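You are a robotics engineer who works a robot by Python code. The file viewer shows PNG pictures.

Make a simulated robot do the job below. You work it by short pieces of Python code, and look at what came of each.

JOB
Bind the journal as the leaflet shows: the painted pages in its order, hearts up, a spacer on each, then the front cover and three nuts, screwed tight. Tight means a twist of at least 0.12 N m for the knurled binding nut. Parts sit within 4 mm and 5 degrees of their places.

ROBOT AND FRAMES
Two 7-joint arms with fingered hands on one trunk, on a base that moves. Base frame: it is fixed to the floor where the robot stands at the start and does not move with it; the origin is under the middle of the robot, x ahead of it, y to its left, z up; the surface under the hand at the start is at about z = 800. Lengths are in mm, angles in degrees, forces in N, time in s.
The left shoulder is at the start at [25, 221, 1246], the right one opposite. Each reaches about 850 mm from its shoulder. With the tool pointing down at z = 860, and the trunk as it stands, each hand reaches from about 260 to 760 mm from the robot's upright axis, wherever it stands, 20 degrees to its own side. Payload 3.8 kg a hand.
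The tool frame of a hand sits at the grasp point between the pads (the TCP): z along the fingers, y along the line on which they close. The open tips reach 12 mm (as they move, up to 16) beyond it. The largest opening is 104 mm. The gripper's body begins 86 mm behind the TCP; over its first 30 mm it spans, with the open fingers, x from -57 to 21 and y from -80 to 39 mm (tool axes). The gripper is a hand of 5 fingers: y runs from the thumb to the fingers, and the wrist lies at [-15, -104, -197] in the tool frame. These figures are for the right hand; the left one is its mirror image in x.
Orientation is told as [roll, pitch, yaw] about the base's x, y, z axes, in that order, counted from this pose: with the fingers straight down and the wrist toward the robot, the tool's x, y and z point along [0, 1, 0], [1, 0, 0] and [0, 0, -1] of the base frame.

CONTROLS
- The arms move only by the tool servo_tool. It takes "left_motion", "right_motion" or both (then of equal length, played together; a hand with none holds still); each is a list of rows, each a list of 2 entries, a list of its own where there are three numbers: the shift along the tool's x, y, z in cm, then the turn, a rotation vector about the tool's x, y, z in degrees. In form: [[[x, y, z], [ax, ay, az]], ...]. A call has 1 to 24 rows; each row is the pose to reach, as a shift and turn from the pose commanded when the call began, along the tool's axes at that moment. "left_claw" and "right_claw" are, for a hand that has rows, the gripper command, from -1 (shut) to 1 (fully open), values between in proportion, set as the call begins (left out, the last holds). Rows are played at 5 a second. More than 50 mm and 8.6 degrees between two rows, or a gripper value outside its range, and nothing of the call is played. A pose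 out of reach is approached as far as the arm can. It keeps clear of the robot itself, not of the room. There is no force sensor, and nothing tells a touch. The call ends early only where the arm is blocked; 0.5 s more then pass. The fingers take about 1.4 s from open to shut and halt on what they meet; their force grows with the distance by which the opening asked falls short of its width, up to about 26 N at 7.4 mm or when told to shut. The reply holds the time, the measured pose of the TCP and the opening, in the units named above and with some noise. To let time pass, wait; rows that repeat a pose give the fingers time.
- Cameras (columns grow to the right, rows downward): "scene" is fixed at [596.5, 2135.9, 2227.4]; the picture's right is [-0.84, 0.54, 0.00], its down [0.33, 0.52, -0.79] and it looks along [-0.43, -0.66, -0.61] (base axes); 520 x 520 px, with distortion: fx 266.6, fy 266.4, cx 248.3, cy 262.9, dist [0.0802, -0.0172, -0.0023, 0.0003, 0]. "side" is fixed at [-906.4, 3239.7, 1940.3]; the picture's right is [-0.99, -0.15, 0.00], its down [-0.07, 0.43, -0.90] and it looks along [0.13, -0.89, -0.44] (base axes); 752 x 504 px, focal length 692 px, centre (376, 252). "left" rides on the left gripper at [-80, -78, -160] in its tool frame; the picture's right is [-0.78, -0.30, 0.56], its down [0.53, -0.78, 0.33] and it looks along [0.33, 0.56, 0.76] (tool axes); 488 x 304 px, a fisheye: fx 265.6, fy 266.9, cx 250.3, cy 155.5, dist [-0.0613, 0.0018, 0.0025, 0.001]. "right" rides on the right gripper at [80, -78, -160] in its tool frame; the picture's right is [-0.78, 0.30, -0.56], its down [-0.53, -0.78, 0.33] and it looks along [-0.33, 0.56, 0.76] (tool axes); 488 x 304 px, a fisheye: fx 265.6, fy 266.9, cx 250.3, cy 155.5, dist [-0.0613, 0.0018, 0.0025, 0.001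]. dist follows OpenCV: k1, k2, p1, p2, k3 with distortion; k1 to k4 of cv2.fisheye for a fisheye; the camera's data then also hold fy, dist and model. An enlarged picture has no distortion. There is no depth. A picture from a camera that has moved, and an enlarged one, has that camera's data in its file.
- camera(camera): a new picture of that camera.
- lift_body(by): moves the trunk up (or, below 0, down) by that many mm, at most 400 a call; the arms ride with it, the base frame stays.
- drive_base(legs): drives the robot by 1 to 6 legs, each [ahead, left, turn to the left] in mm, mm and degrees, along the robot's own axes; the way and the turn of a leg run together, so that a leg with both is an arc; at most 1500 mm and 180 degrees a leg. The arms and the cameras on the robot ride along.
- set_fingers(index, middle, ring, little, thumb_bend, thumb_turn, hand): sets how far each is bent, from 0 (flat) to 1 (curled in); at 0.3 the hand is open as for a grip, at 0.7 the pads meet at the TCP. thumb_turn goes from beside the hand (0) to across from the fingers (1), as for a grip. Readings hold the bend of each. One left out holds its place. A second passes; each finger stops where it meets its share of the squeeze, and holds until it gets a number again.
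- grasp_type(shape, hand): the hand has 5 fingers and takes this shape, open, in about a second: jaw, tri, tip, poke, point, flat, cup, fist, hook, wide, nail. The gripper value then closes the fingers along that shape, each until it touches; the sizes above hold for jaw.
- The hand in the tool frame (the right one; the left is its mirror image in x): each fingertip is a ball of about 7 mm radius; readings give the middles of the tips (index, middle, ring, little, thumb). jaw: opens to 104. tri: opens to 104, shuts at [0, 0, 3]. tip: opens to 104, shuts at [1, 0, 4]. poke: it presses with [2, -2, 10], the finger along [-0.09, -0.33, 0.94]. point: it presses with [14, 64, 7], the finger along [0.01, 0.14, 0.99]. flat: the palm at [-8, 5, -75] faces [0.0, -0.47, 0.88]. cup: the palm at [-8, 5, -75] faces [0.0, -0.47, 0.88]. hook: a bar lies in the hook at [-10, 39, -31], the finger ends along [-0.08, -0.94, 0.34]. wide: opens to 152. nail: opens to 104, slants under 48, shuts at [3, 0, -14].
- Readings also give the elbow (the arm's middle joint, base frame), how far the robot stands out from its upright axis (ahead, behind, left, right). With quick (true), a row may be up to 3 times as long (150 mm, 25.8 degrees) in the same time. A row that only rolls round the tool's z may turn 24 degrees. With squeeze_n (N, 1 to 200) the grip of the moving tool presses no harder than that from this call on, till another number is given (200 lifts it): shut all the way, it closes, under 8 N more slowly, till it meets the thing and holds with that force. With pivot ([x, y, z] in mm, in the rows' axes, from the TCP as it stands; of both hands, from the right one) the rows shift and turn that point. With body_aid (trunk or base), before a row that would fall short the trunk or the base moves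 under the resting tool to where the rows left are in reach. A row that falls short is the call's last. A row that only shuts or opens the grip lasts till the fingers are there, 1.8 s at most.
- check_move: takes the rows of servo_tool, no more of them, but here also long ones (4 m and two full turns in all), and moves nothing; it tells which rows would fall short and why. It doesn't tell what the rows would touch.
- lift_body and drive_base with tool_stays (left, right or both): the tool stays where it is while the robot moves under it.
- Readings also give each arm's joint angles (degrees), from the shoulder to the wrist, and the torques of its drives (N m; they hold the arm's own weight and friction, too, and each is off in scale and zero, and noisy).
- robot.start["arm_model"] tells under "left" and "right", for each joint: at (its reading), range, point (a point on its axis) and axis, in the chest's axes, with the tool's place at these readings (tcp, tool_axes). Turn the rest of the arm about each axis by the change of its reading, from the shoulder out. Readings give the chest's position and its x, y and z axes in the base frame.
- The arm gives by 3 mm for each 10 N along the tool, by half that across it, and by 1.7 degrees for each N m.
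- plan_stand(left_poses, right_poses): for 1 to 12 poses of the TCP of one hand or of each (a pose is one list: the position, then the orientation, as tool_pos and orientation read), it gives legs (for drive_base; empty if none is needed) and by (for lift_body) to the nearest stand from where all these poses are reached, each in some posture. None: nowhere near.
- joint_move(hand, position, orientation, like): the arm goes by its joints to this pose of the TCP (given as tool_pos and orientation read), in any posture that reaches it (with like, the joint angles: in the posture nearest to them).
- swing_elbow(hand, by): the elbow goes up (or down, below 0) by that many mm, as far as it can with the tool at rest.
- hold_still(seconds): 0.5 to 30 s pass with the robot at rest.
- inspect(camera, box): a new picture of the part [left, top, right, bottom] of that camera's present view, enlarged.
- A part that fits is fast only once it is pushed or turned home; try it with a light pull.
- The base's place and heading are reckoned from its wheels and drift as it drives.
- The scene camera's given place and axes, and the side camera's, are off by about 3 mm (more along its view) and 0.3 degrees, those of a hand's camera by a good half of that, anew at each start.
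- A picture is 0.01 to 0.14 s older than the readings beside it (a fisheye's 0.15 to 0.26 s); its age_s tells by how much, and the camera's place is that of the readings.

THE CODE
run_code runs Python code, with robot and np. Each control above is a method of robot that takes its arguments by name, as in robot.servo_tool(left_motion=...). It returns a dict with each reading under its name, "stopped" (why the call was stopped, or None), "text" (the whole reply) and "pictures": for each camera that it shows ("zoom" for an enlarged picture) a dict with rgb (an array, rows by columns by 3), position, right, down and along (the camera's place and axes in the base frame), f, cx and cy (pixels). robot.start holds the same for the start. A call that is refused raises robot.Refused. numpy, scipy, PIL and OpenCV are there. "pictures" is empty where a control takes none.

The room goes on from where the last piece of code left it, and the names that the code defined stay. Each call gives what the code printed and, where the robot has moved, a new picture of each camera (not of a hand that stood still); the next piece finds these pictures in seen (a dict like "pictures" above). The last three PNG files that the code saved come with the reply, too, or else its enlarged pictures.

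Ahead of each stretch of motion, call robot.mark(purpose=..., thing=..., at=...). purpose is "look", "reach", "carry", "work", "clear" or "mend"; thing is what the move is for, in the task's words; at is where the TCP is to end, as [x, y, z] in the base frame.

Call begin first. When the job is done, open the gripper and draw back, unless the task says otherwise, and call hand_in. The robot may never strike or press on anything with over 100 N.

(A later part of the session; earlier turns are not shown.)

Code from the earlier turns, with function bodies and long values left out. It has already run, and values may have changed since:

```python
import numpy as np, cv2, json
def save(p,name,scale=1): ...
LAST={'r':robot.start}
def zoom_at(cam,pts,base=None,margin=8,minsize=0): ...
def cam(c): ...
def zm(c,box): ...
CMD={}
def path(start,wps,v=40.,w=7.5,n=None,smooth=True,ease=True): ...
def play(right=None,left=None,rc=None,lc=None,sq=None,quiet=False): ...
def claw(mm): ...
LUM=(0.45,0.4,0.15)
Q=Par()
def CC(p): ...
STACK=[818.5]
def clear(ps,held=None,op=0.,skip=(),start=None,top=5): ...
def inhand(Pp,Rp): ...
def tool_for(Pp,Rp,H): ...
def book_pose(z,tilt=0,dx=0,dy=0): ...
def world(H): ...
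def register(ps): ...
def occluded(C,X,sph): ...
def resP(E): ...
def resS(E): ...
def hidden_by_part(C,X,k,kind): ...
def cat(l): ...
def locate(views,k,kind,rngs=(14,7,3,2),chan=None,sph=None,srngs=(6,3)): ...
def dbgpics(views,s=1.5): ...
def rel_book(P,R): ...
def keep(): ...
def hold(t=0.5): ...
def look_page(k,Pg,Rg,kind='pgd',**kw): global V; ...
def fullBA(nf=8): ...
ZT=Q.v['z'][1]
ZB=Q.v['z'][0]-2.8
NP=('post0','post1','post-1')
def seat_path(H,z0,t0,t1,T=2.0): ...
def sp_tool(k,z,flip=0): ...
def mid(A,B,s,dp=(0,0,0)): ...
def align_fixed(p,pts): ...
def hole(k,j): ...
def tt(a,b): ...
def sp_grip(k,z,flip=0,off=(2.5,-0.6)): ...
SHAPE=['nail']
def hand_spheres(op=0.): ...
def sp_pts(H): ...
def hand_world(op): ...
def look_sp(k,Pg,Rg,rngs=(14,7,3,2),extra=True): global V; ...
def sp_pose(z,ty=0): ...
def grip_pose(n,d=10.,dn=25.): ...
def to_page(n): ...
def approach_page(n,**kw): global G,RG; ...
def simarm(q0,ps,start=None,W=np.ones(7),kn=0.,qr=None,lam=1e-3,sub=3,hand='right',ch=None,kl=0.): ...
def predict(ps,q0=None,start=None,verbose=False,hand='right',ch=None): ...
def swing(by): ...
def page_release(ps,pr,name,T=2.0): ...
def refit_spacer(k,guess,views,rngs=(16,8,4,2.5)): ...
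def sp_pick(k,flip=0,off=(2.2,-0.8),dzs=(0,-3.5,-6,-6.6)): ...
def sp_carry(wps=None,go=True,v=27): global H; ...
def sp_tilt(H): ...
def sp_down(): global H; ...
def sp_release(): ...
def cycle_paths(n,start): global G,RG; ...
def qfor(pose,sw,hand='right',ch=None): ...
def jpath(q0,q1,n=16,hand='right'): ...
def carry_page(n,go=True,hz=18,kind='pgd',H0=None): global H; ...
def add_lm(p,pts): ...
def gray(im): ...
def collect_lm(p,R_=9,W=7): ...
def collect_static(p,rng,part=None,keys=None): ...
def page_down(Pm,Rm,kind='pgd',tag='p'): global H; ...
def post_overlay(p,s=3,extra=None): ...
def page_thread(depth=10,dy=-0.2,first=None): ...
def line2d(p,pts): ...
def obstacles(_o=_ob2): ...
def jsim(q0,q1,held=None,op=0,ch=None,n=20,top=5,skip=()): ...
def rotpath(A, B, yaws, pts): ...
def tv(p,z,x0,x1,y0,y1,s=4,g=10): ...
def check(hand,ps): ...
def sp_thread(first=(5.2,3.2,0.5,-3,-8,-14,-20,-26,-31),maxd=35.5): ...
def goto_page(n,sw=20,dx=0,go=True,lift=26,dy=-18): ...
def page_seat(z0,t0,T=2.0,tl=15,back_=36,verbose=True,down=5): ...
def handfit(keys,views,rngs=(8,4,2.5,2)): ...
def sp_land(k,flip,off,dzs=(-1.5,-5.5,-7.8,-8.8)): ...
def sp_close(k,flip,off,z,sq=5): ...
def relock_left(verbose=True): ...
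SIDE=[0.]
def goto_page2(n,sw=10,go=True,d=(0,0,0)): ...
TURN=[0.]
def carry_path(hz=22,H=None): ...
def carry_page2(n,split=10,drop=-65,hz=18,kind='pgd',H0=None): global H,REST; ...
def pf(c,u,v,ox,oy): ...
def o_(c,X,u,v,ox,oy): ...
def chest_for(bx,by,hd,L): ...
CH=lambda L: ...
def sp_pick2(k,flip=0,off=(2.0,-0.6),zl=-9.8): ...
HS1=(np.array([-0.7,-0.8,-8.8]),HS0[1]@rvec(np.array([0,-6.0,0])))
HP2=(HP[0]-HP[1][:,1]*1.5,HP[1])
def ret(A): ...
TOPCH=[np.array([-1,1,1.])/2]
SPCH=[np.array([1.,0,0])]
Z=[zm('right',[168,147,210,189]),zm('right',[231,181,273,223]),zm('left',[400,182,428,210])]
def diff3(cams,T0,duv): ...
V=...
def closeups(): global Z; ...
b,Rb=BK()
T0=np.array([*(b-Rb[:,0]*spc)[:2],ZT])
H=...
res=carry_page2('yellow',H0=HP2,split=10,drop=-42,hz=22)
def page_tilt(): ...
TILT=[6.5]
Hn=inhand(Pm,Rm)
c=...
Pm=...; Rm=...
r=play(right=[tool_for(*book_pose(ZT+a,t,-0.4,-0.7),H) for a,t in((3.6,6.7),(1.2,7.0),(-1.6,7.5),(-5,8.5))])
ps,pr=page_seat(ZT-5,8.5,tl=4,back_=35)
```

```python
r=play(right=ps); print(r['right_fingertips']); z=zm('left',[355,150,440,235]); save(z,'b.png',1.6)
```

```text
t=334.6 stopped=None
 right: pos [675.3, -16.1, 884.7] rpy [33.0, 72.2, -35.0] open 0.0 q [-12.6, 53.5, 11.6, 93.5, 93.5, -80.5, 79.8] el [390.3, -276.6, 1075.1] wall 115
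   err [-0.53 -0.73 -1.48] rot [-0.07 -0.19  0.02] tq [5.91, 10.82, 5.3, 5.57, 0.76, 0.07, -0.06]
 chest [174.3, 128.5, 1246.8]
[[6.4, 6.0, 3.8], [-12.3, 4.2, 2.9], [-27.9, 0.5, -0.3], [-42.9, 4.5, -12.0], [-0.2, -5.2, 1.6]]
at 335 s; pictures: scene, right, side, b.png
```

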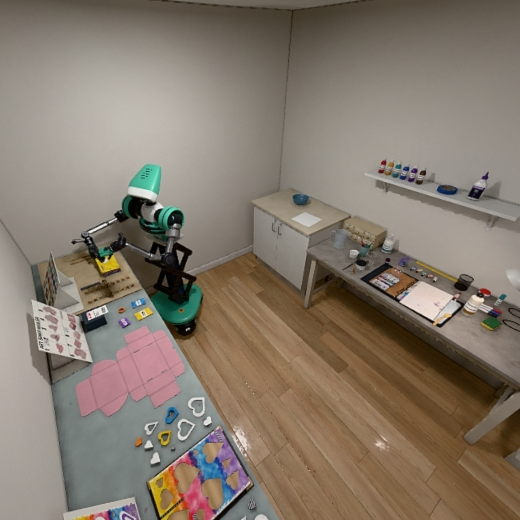

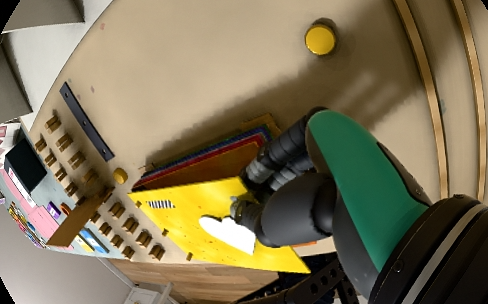

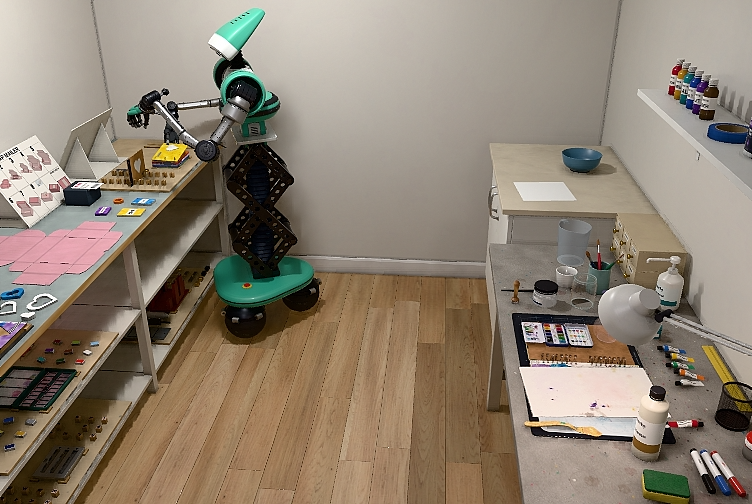

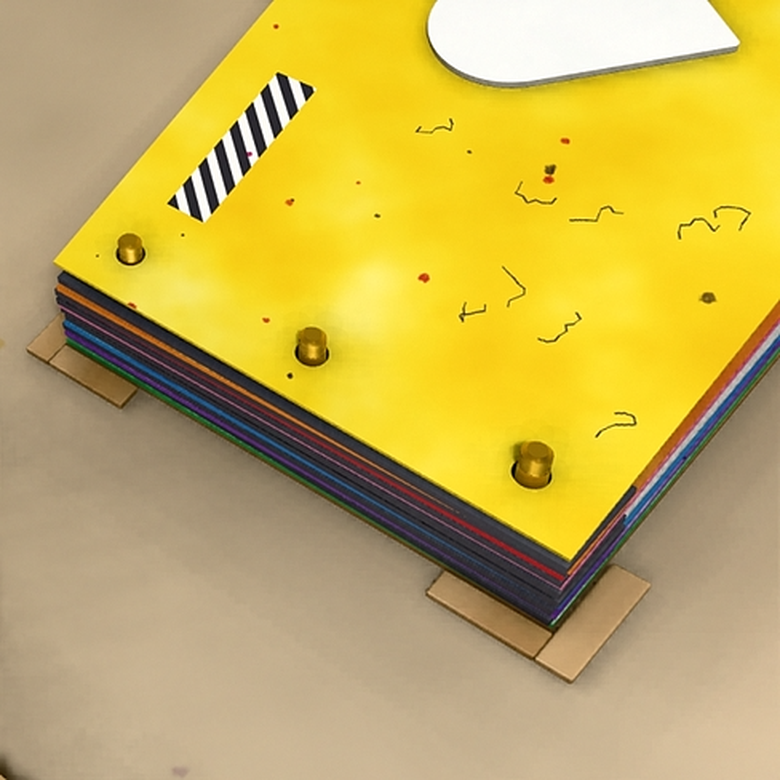

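```python
page_release([],pr,'yellow page')
A=CMD['right']; g=sp_grip('S1',885); hov=(g[0]+[-3,-14,0],g[1])
for s1,dp in((.2,(10,-10,32)),(.25,(25,-15,36))):
    w=mid(A,hov,s1,dp); w2=mid(A,hov,.65,(25,-10,22)); pr=path(A,[w,w2,hov],v=28,w=8); print(len(pr)); o=predict(pr); c=clear(pr,op=16,top=7)
q0=np.array(LAST['r']['right_joint angles'])
l=path(A,[(A[0]+[12,-2,30],A[1])],v=20); o=predict(l)
for sw in(25,40): q1=qfor(hov,sw); print(q1.round()); jsim(o['q'],q1,op=16)
```

```text
t=336.4 stopped=None
 right: pos [678.0, -50.2, 880.4] rpy [23.9, 69.9, -43.6] open 16.0 q [-15.2, 55.8, 14.3, 91.4, 92.7, -82.0, 77.8] el [388.7, -284.3, 1083.9] wall 107
   err [-0.06  0.1   0.22] rot [0.18 0.17 0.03] tq [5.31, 11.4, 5.37, 5.07, 0.76, -0.07, -0.01]
 chest [174.3, 128.7, 1246.8]
22
predict: margin 30 (joint 6, row 9) wall 107 elbow z min 1071 max step 7 end [ 46  30 -31  66  73 -76 -59] [ 538  -91 1071]
clear: hand-easel 9@15.2, hand-stack 14@0.5, hand-board 33@0.2, hand-leaflet 40@17.0, hand-N2 41@0.2, hand-rails 47@0.2, hand-blocks 72@22.0
22
predict: margin 29 (joint 6, row 7) wall 108 elbow z min 1071 max step 7 end [ 46  30 -31  66  73 -76 -59] [ 538  -91 1071]
clear: hand-easel 9@15.2, hand-stack 14@0.2, hand-board 33@0.2, hand-leaflet 40@17.0, hand-N2 40@0.5, hand-rails 46@0.2, hand-blocks 72@22.0
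predict: margin 30 (joint 6, row 2) wall 102 elbow z min 1091 max step 1 end [-14  58  16  92  94 -85  80] [ 399 -289 1095]
[ 42.  20. -14.  65.  58. -85. -64.]
  jsim wall 102 tcp [(690, -53, 910), (698, -29, 887), (710, 11, 866), (729, 62, 853), (757, 124, 858), (791, 195, 885)]
clear: hand-stack -7@6.2, hand-board 8@11.0, hand-N2 16@6.0, hand-easel 38@15.5, hand-leaflet 47@20.0
[ 45.  28. -27.  65.  70. -78. -60.]
  jsim wall 102 tcp [(690, -53, 910), (696, -20, 888), (707, 24, 869), (725, 76, 858), (754, 133, 862), (791, 195, 885)]
clear: hand-stack -11@6.0, hand-board 12@11.0, hand-N2 23@5.8, hand-spine 39@13.2, hand-easel 42@19.0
at 336 s; pictures: scene, right, side, a.png
```

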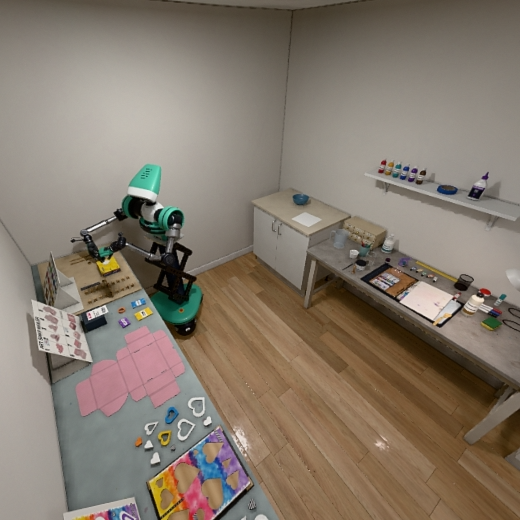

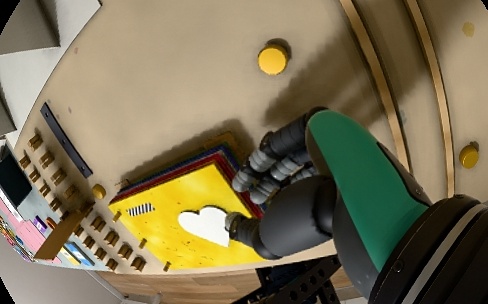

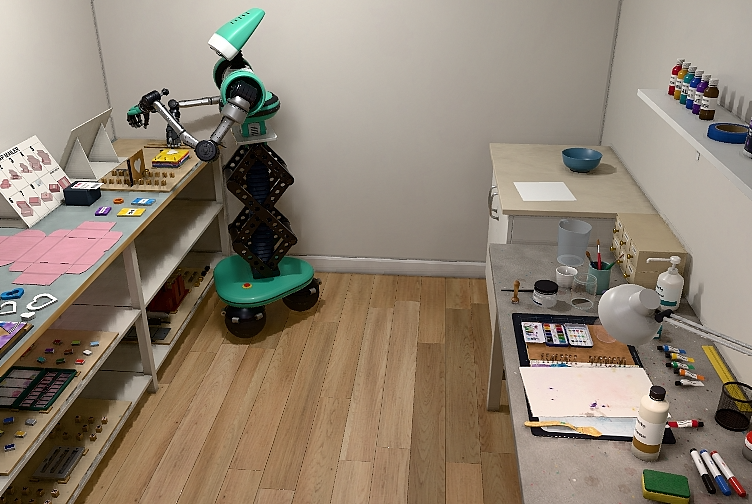

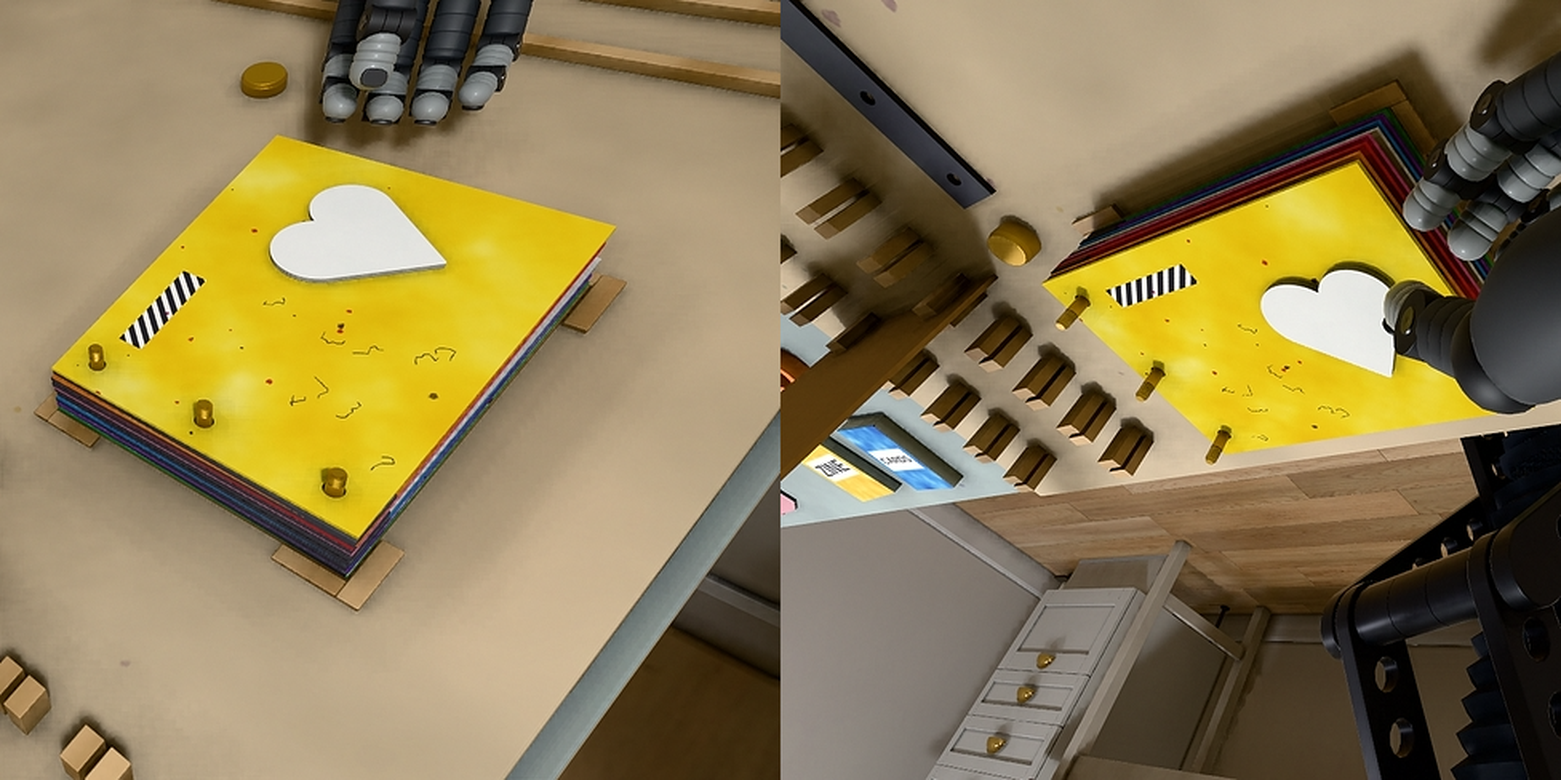

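```python
w=mid(A,hov,.2,(10,-10,32)); w2=mid(A,hov,.65,(-8,-10,24)); pr=path(A,[w,w2,hov],v=28,w=8); print(len(pr)); o=predict(pr); c=clear(pr,op=16,top=7)
if c>12 and o['w']>100 and check('right',pr):
    robot.mark(purpose='reach',thing='spacer',at=[793,209,806])
    r=play(right=pr)
    r=robot.grasp_type(shape='nail',hand='right'); LAST['r']=r; SHAPE[0]='nail'
    tgp=sp_grip('S1',ZB+3,0,(2.0,-0.8)); tgp=(tgp[0]+[-2.3,.7,0],tgp[1])
    d=path(CMD['right'],[(tgp[0]+[0,-2,24],tgp[1]),tgp],v=16)
    print(len(d)); c1=clear(d[:3],op=97); c2=clear(d[3:]+[sp_grip('S1',ZB-9)],op=36,start=d[2],skip=('board',)); o=predict(d+[sp_grip('S1',ZB-9)])
    if min(c1,c2)>3 and check('right',d+[sp_grip('S1',ZB-11)]):
        r=play(right=d,rc=claw(33)); r=hold(); print(r['right_fingertips'],r['right_opening'])
        V=[zm('right',[140,110,320,290]),zm('right',[60,80,260,280])]; register(V)
        save(np.hstack([tv(V[0],ZB+2.8,710,830,160,260,6),tv(V[1],ZB+10,670,790,160,260,6)]),'a.png')
```

```text
22
predict: margin 31 (joint 6, row 6) wall 107 elbow z min 1065 max step 8 end [ 46  30 -31  66  73 -76 -59] [ 538  -90 1071]
clear: hand-stack 14@0.5, hand-board 33@0.2, hand-easel 39@15.5, hand-N2 41@0.2, hand-rails 47@0.2, hand-leaflet 47@22.0, hand-spine 64@15.8
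check 22 every row is in reach
t=341.3 stopped=None
 right: pos [792.3, 196.1, 884.3] rpy [-0.1, -0.1, 93.9] open 16.0 q [45.7, 29.5, -30.3, 65.7, 72.5, -76.0, -59.6] el [539.5, -86.5, 1069.9] wall 296
   err [ 1.17  1.07 -0.7 ] rot [ 0.11 -0.09 -0.08] tq [15.86, 3.44, 4.11, 6.77, 0.85, 0.4, -0.01]
 chest [174.4, 128.7, 1246.8]
6
clear: hand-blocks 16@3.0, hand-easel 33@3.0, hand-board 41@3.0, hand-leaflet 47@0.2, hand-cover 84@3.0
clear: hand-blocks 9@4.0, hand-easel 22@4.0, hand-leaflet 54@0.2, hand-N1 69@3.0, hand-cover 83@3.0
predict: margin 40 (joint 6, row 1) wall 298 elbow z min 1061 max step 4 end [ 47  22 -32  49  72 -68 -70] [ 534  -53 1062]
check 7 every row is in reach
t=344.1 stopped=None
 right: pos [792.4, 210.9, 818.0] rpy [-0.1, -0.1, 93.8] open 31.3 q [45.4, 23.6, -31.7, 53.6, 71.2, -69.3, -67.5] el [531.1, -60.3, 1059.9] wall 323
   err [1.08 1.01 0.34] rot [ 0.11 -0.09 -0.18] tq [15.88, 3.01, 2.79, 7.04, 0.67, 0.22, -0.09]
 chest [174.4, 128.7, 1246.8]
[[1.9, 23.6, -13.0], [-8.5, -4.3, -47.0], [-25.0, -6.7, -55.7], [-35.6, -8.3, -62.3], [1.3, -24.2, -14.9]] 32.4
at 345 s; pictures: scene, right, side, a.png
```

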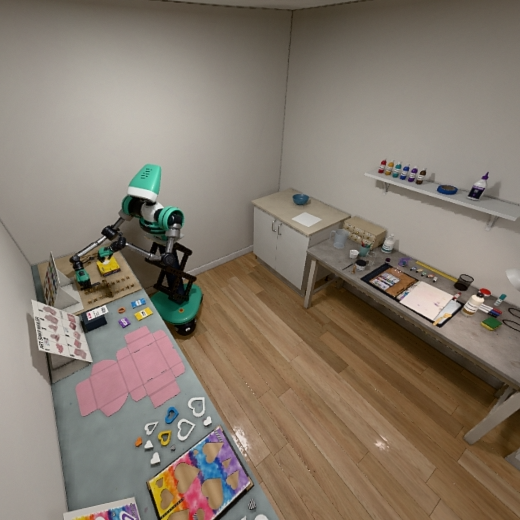

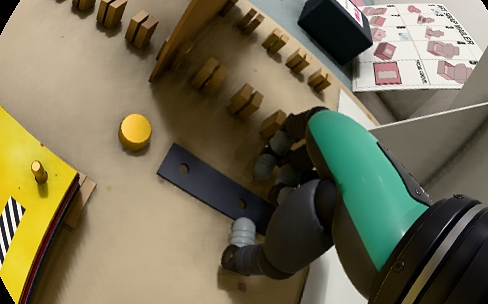

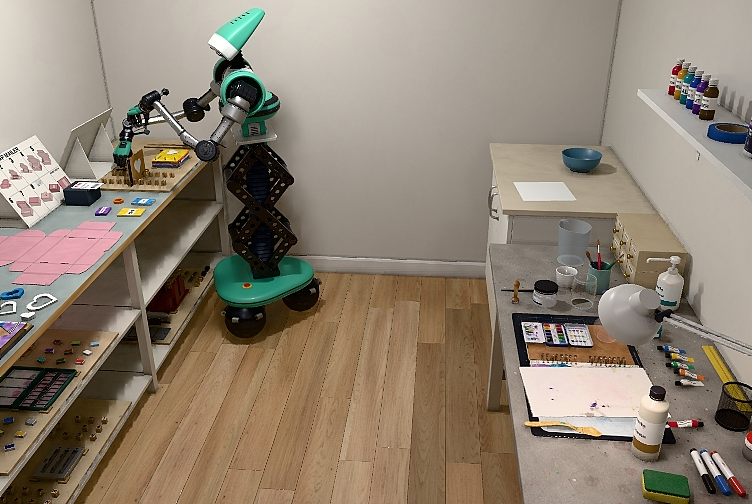

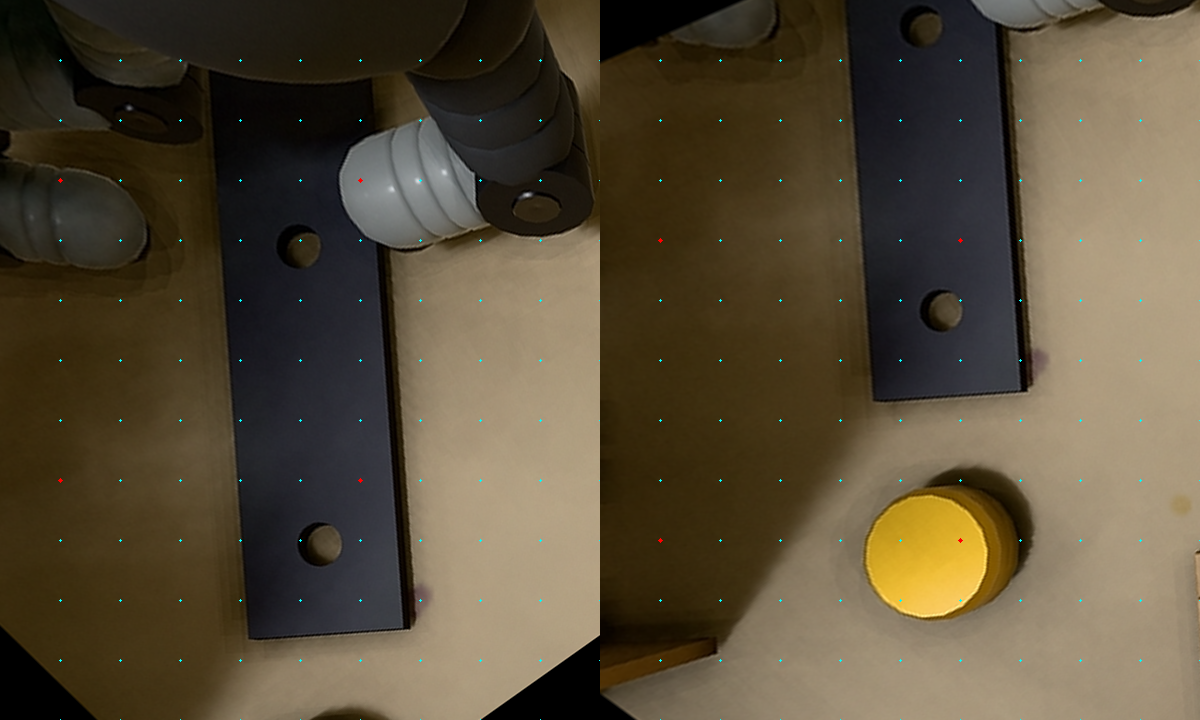

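```python
NV=[zm('right',[110,108,160,158]),zoom_at('left',[np.array([701,205,820])],cam('left'),14)]
save(np.hstack([v['rgb'] for v in NV]),'b.png',1.5)
S1w=Q.v['S1'].copy(); Q.v['S1']=np.array([788.5,209.9,4.05])
ok=sp_pick2('S1',off=(1.6,-0.5),zl=-9.8)
```

```text
t=345.8 stopped=None
 right: pos [791.2, 211.2, 808.2] rpy [-0.2, -0.3, 93.8] open 32.9 q [45.3, 22.7, -31.6, 51.5, 71.3, -68.1, -69.1] el [531.3, -56.6, 1056.7] wall 327
   err [1.14 0.69 3.34] rot [ 0.31 -0.18 -0.25] tq [13.91, 2.35, 1.91, 5.11, 0.28, 0.04, -0.09]
 chest [174.0, 128.6, 1246.8]
[[1.7, 17.7, -13.4], [-8.5, -4.3, -47.0], [-25.0, -6.7, -55.7], [-35.6, -8.3, -62.3], [1.0, -20.5, -15.2]] 23.7
[[2.9, 17.3, -12.6], [-8.5, -3.6, -56.2], [-25.1, -6.7, -62.6], [-35.8, -7.3, -67.9], [2.1, -20.4, -13.6]] 20.2
at 348 s; pictures: scene, right, side, b.png, a.png
```

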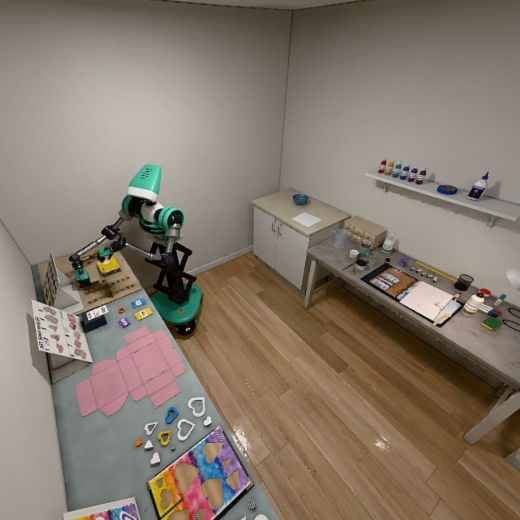

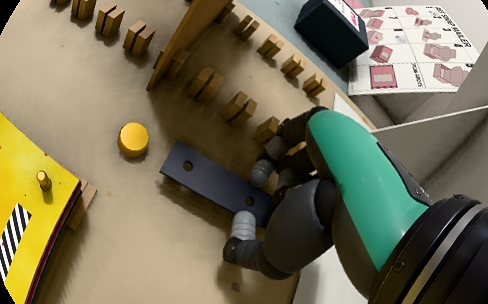

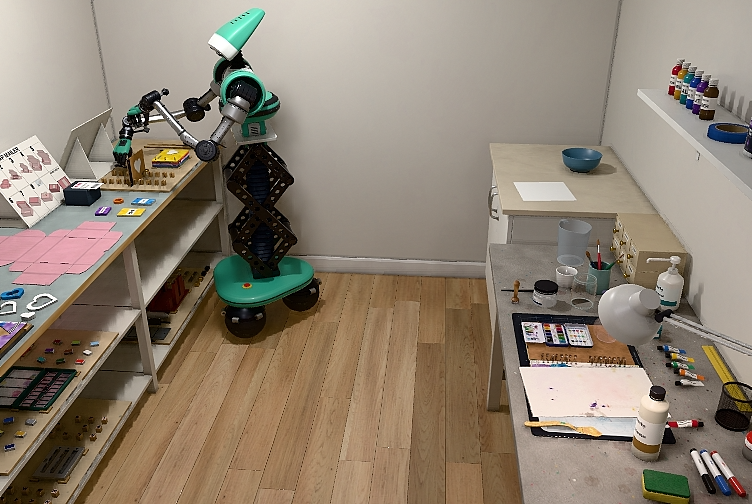

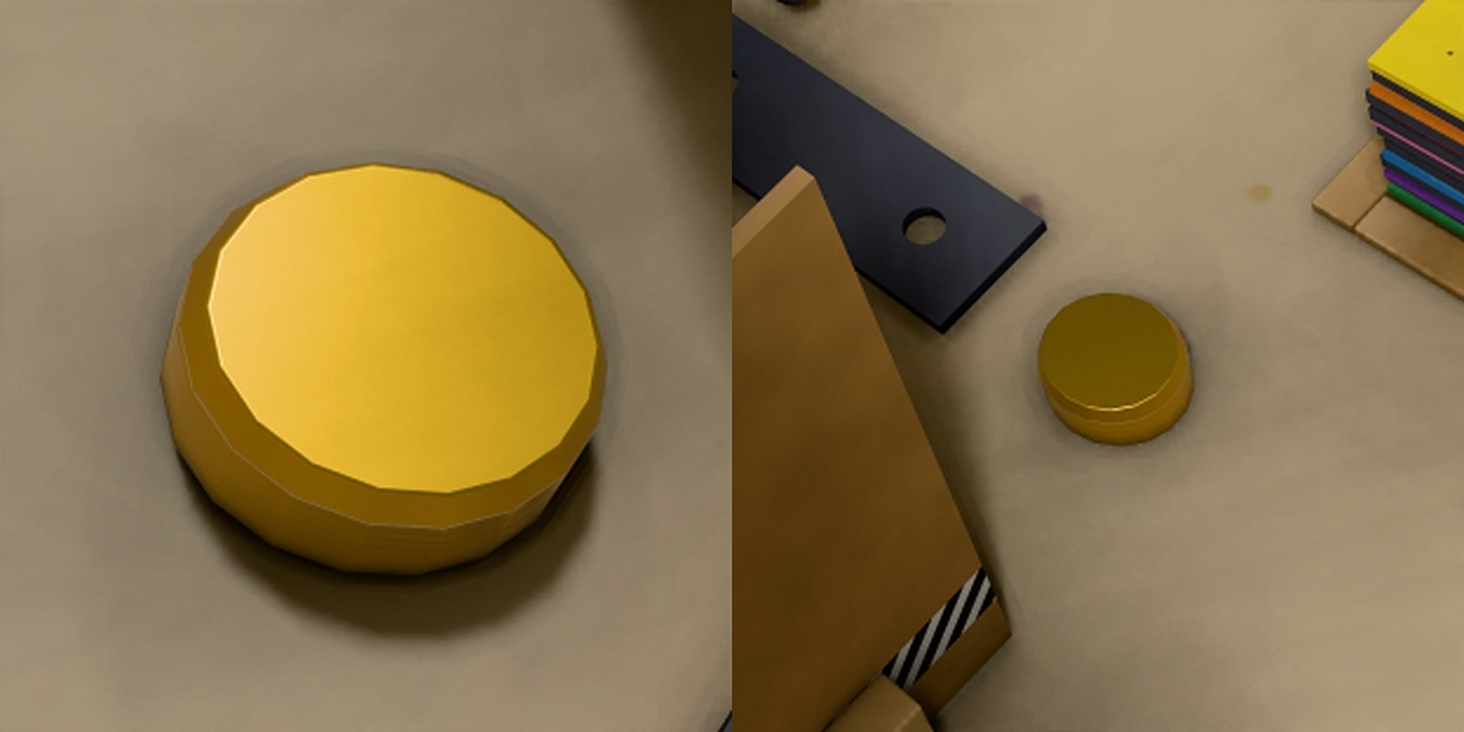

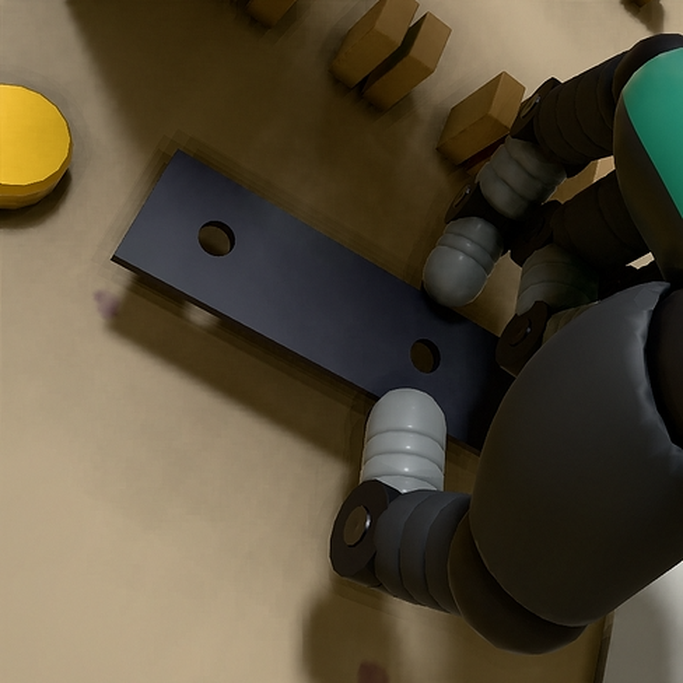

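```python
SPCH[0]=np.array(LUM); TOPCH[0]=np.array([-0.6,-0.6,1.2])/2
tg=tool_for(*sp_pose(ZT+14,-3.5),HS1)
wps=[(np.array([782,185,880.]),CMD['right'][1]),(np.array([700,146,892.]),tg[1])]
res=sp_carry(wps,v=24)
if res:
    e=sp_down(); print(e); closeups()
```

```text
clear: part-post-1 8@11.0, part-post0 11@11.0, part-N1 14@0.2, part-post1 14@11.0, hand-post0 16@11.0, part-board 17@0.2
predict: margin 34 (joint 4, row 11) wall 167 elbow z min 1049 max step 7 end [ 12  48 -21 110  74 -70 -42] [ 447 -221 1049]
check 11 every row is in reach
t=350.3 stopped=None
 right: pos [625.8, 134.8, 870.5] rpy [2.3, 0.0, 93.6] open 20.2 q [12.3, 49.7, -22.2, 110.3, 75.2, -68.3, -41.5] el [448.2, -225.2, 1056.6] wall 163
   err [-0.96 -0.49 -1.57] rot [ 0.01 -0.2  -0.06] tq [9.89, 5.41, 5.01, 5.77, 0.72, 0.38, -0.09]
 chest [173.7, 128.8, 1247.4]
[[2.9, 17.3, -12.6], [-7.6, -3.8, -57.2], [-25.5, -5.1, -63.7], [-36.2, -6.0, -69.2], [2.1, -20.4, -13.6]] 20.2
inliers [('l', 'top', 23, 42), ('l', 'sA', 72, 75), ('l', 'top', 90, 94), ('l', 'sA', 73, 77), ('r', 'top', 12, 14), ('r', 'sA', 80, 84), ('r', 'top', 41, 43), ('r', 'sA', 81, 87)] static 120
  ('L', 59) [ 0.24  0.03  0.32  0.01 -0.01 -0.01]
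  ('R', 59) [ 1.99 -0.74  0.21 -0.   -0.03 -0.07]
  top [-0.31  0.07  0.01 -0.07 -0.21  0.21]
  sd [0.21 0.41 0.65 0.58 0.26 0.14]
holes - post tops [[-0.02, -0.23, 11.73], [-0.1, -0.17, 14.59], [-0.18, -0.11, 17.45]] rot [-0.02 -3.29  0.06]
in hand [-0.57 -0.97 -9.39] [-0.02 -5.79  0.06]
[[2.9, 17.3, -12.6], [-7.6, -3.8, -57.2], [-25.5, -5.1, -63.7], [-36.2, -6.0, -69.2], [2.1, -20.4, -13.6]]
inliers [('l', 'top', 19, 38), ('l', 'sB', 42, 70), ('l', 'top', 87, 89), ('l', 'sB', 62, 75), ('r', 'top', 13, 14), ('r', 'sB', 55, 62), ('r', 'top', 43, 43), ('r', 'sB', 60, 67)] static 120
  ('L', 60) [ 0.09 -0.08  0.14  0.02  0.02 -0.02]
  ('R', 60) [ 1.61  0.    0.39  0.01 -0.03 -0.07]
  top [-0.4   0.01 -0.15 -0.09 -0.17  0.25]
  sd [0.23 0.6  0.91 0.94 0.33 0.18]
holes - post tops [[0.09, 1.19, 6.32], [0.05, 1.29, 8.31], [0.01, 1.39, 10.3]] rot [-2.28 -2.29  0.07]
holes - post tops [[0.09, 1.19, 6.32], [0.05, 1.29, 8.31], [0.01, 1.39, 10.3]] rot [-2.28 -2.29  0.07]
1.3890723089553632
origin 189 207 scale 6.0 tip [280.1  453.44] hole [444.15 264.37]
origin 281 273 scale 8.0 tip [359.96 414.91] hole [355.71 309.12]
at 352 s; pictures: scene, right, side, a.png, b.png
```

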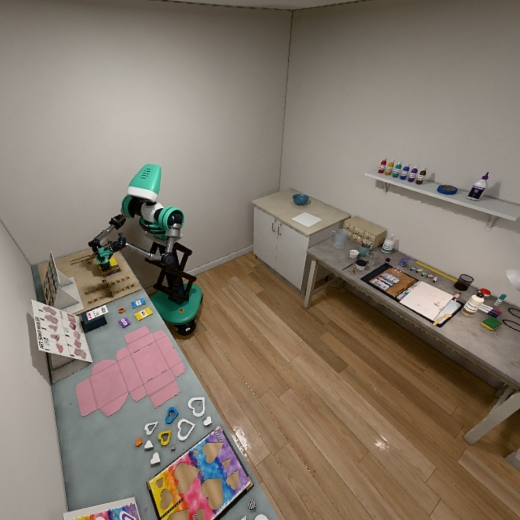

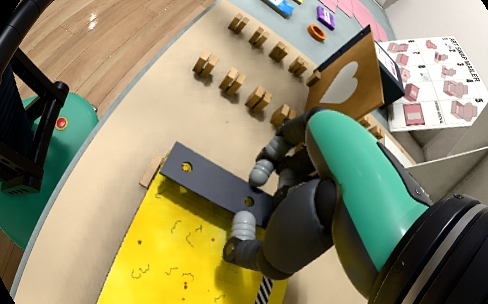

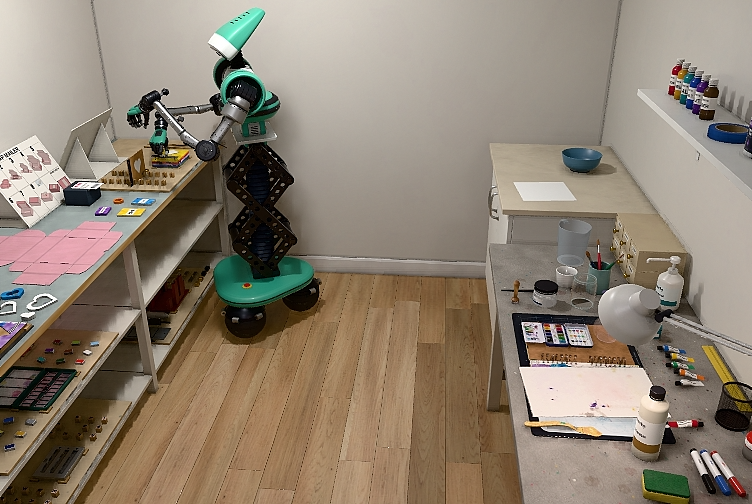

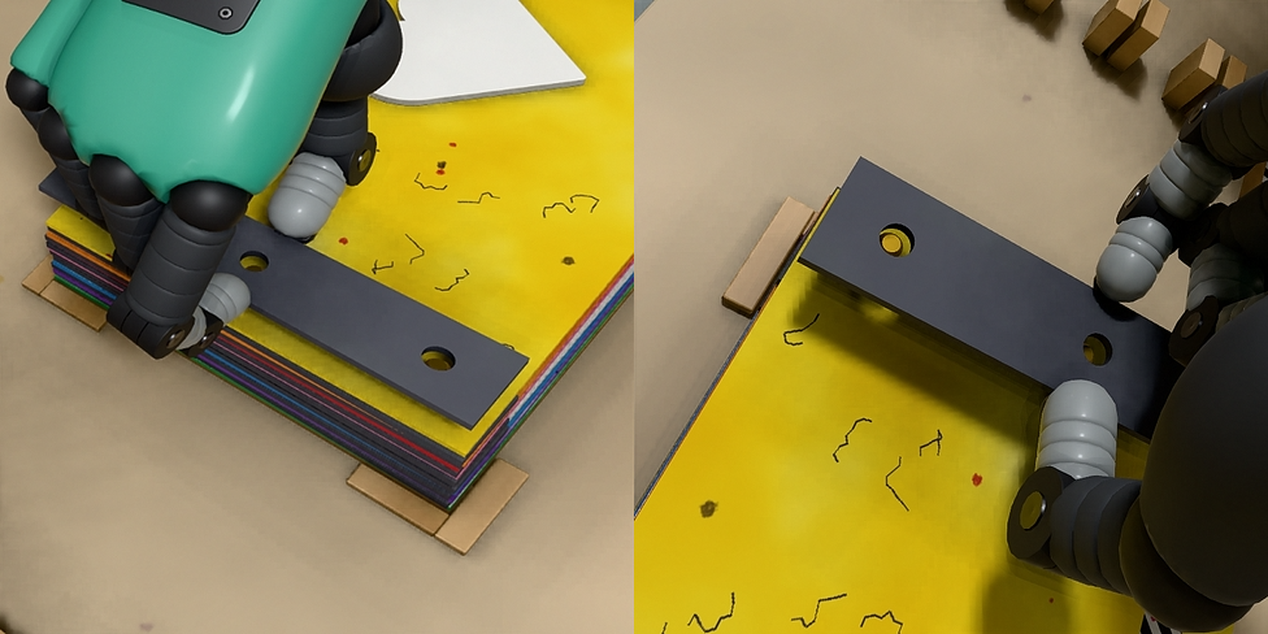

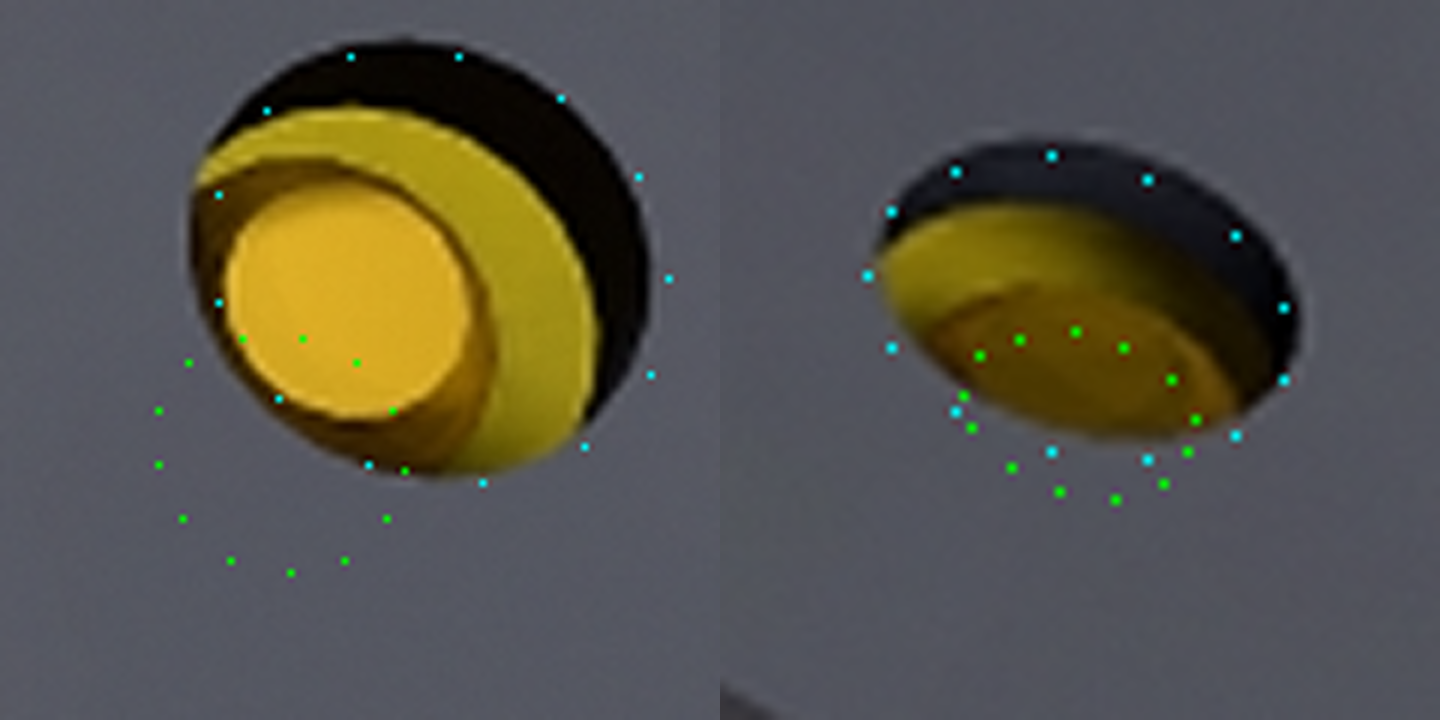

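```python
d3=diff3([CC(Z[0]),CC(Z[2])],T0,[(11.8,-7.4),(1.3,-10.8)])
P,R=world(H); m=rel_book(P,R)[0]; corr_=d3-m; print(corr_)
if np.abs(d3[:2]).max()<1.3:
    H=inhand(P+Rb@(corr_*np.array([1,1,.7])),R)
    sp_thread(first=(4.4,2.6,0.3,-2.8),maxd=29)
```

```text
offset [ 0.26 -0.26  3.23] res [-0. -0. -0. -0.]
holes - post tops [[0.09, 1.19, 6.32], [0.05, 1.29, 8.31], [0.01, 1.39, 10.3]] rot [-2.28 -2.29  0.07]
[ 0.17 -1.45 -3.08]
t=353.4 stopped=None
 right: pos [626.5, 137.1, 852.8] rpy [3.9, -2.4, 93.8] open 20.2 q [10.9, 48.2, -22.1, 106.6, 77.6, -66.2, -46.0] el [441.9, -220.7, 1050.1] wall 168
   err [0.15 1.14 0.91] rot [ 0.12 -0.18  0.23] tq [9.54, 5.61, 4.72, 5.96, 0.6, 0.46, 0.01]
 chest [173.8, 128.8, 1247.4]
[[2.9, 17.3, -12.6], [-7.6, -3.8, -57.2], [-25.5, -5.1, -63.7], [-36.2, -6.0, -69.2], [2.1, -20.4, -13.6]] 20.2 zend -5.871077040692853
at 353 s; pictures: scene, right, side, b.png
```

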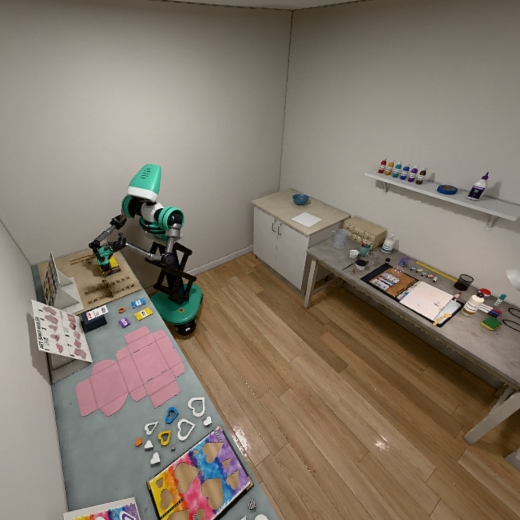

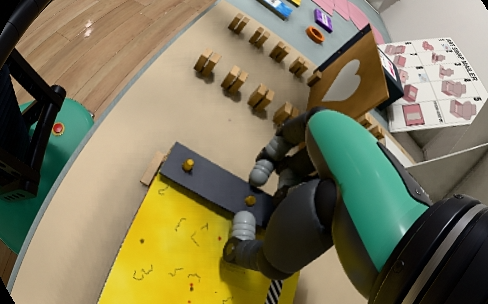

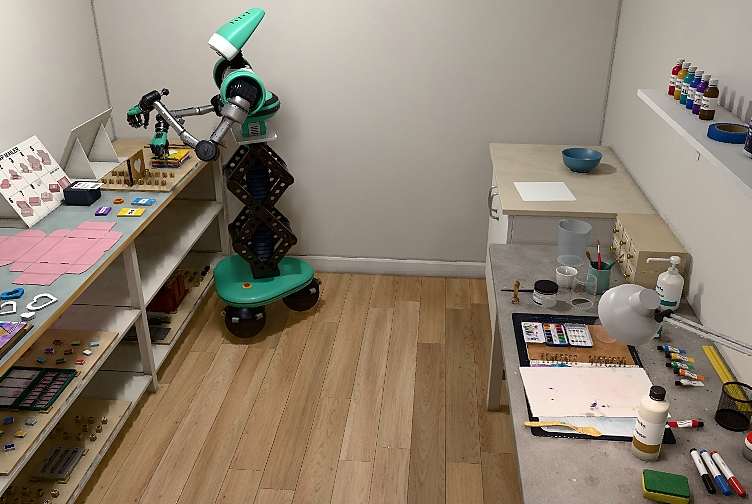

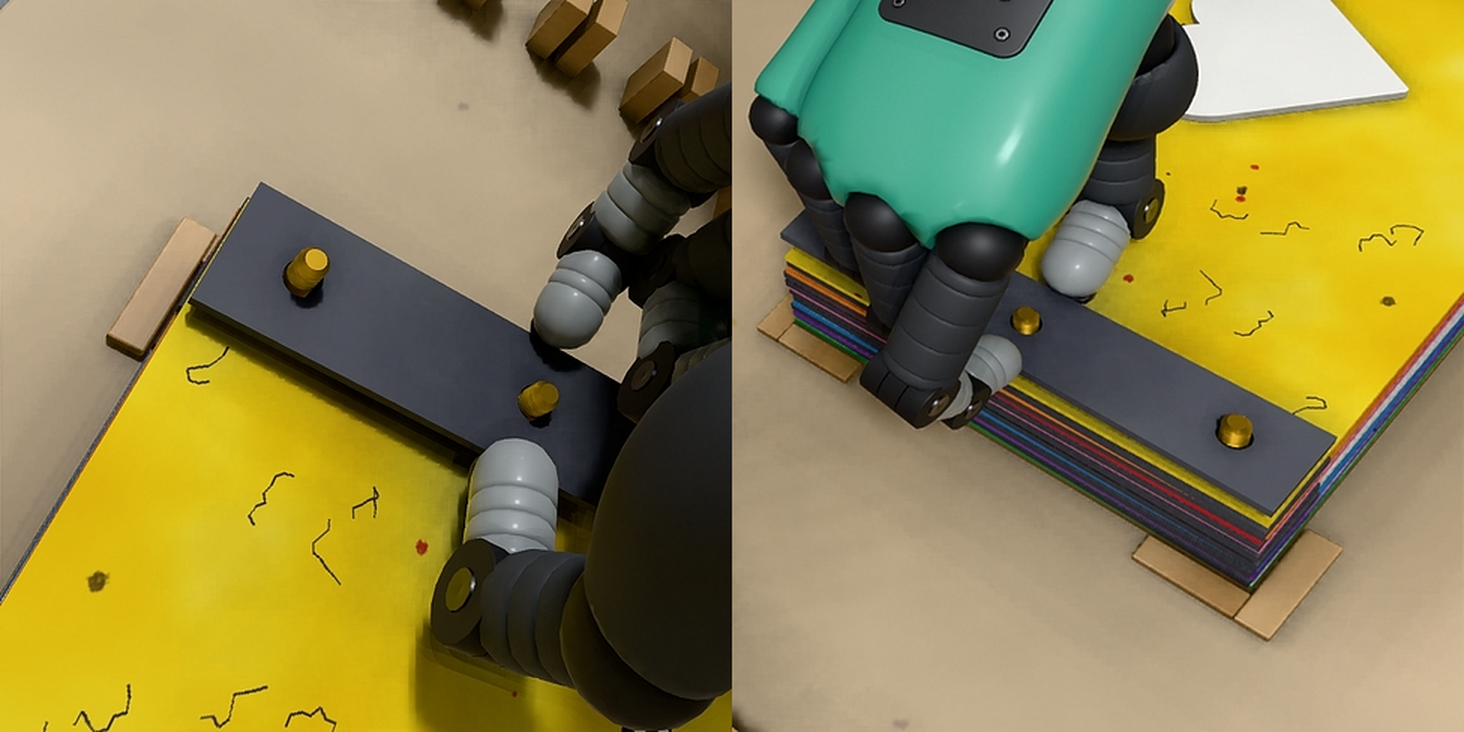

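```python
sp_release(); STACK[0]+=0.2
SIDE[0]=0; TURN[0]=0
if goto_page('cover',sw=12,dy=-28,lift=36,dx=0):
    L0=zm('left',[355,150,440,235]); save(L0,'b.png',1.6)
    approach_page('cover',d=11.2)
pr=carry_path(24,HP2); o=predict(pr); print(Q.v['cvd'])
```

```text
5
clear: hand-post0 13@0.2, hand-post1 22@0.2, hand-post-1 41@0.2, hand-board 45@0.2, hand-cover 59@0.2
predict: margin 31 (joint 4, row 5) wall 140 elbow z min 1051 max step 2 end [  8  55 -15 113  84 -69 -43] [ 444 -248 1075]
clear: hand-cover 28@8.8, hand-post0 45@0.2, hand-spine 54@0.2, hand-stack 54@0.2, hand-post1 59@16.0
joint path z [903, 909, 918, 928, 938, 947, 952, 954, 951]
predict: margin 18 (joint 6, row 36) wall 133 elbow z min 953 max step 9 end [ -7  48  16  94  76 -97  86] [ 396 -258 1055]
t=358.4 stopped=None
 right: pos [688.0, 177.2, 952.0] rpy [70.1, -6.0, 3.8] open 35.3 q [-12.8, 7.4, 11.7, 115.3, 68.8, -42.5, 14.2] el [279.1, -114.6, 959.3] wall 283
   err [ 0.87 -1.81  0.3 ] rot [0.1  0.01 0.11] tq [5.25, 2.1, 0.29, 8.64, 0.64, 0.62, -0.09]
 chest [173.7, 129.0, 1247.0]
check 11 every row is in reach
t=362.6 stopped=None
 right: pos [682.0, 258.2, 919.5] rpy [70.0, -6.1, 3.9] open 12.1 q [-7.4, 13.5, -5.7, 107.5, 60.0, -25.9, 23.8] el [310.3, -123.1, 961.1] wall 273
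   err [-0.02  0.15 -0.2 ] rot [ 0.01 -0.1   0.2 ] tq [6.47, 0.72, 0.81, 9.04, 0.34, 0.68, -0.01]
 chest [174.9, 129.3, 1246.7]
[[6.1, 11.3, 2.9], [-11.0, 11.5, 3.5], [-27.2, 13.1, 0.9], [-43.3, 14.8, -12.4], [0.1, -8.8, 1.6]]
predict: margin 23 (joint 4, row 6) wall 109 elbow z min 958 max step 9 end [ -8  55   7  84 105 -83  73] [ 406 -273 1077]
[129.5 179.2  12.9   3.    3.6]
at 363 s; pictures: scene, right, side, b.png, a.png
```

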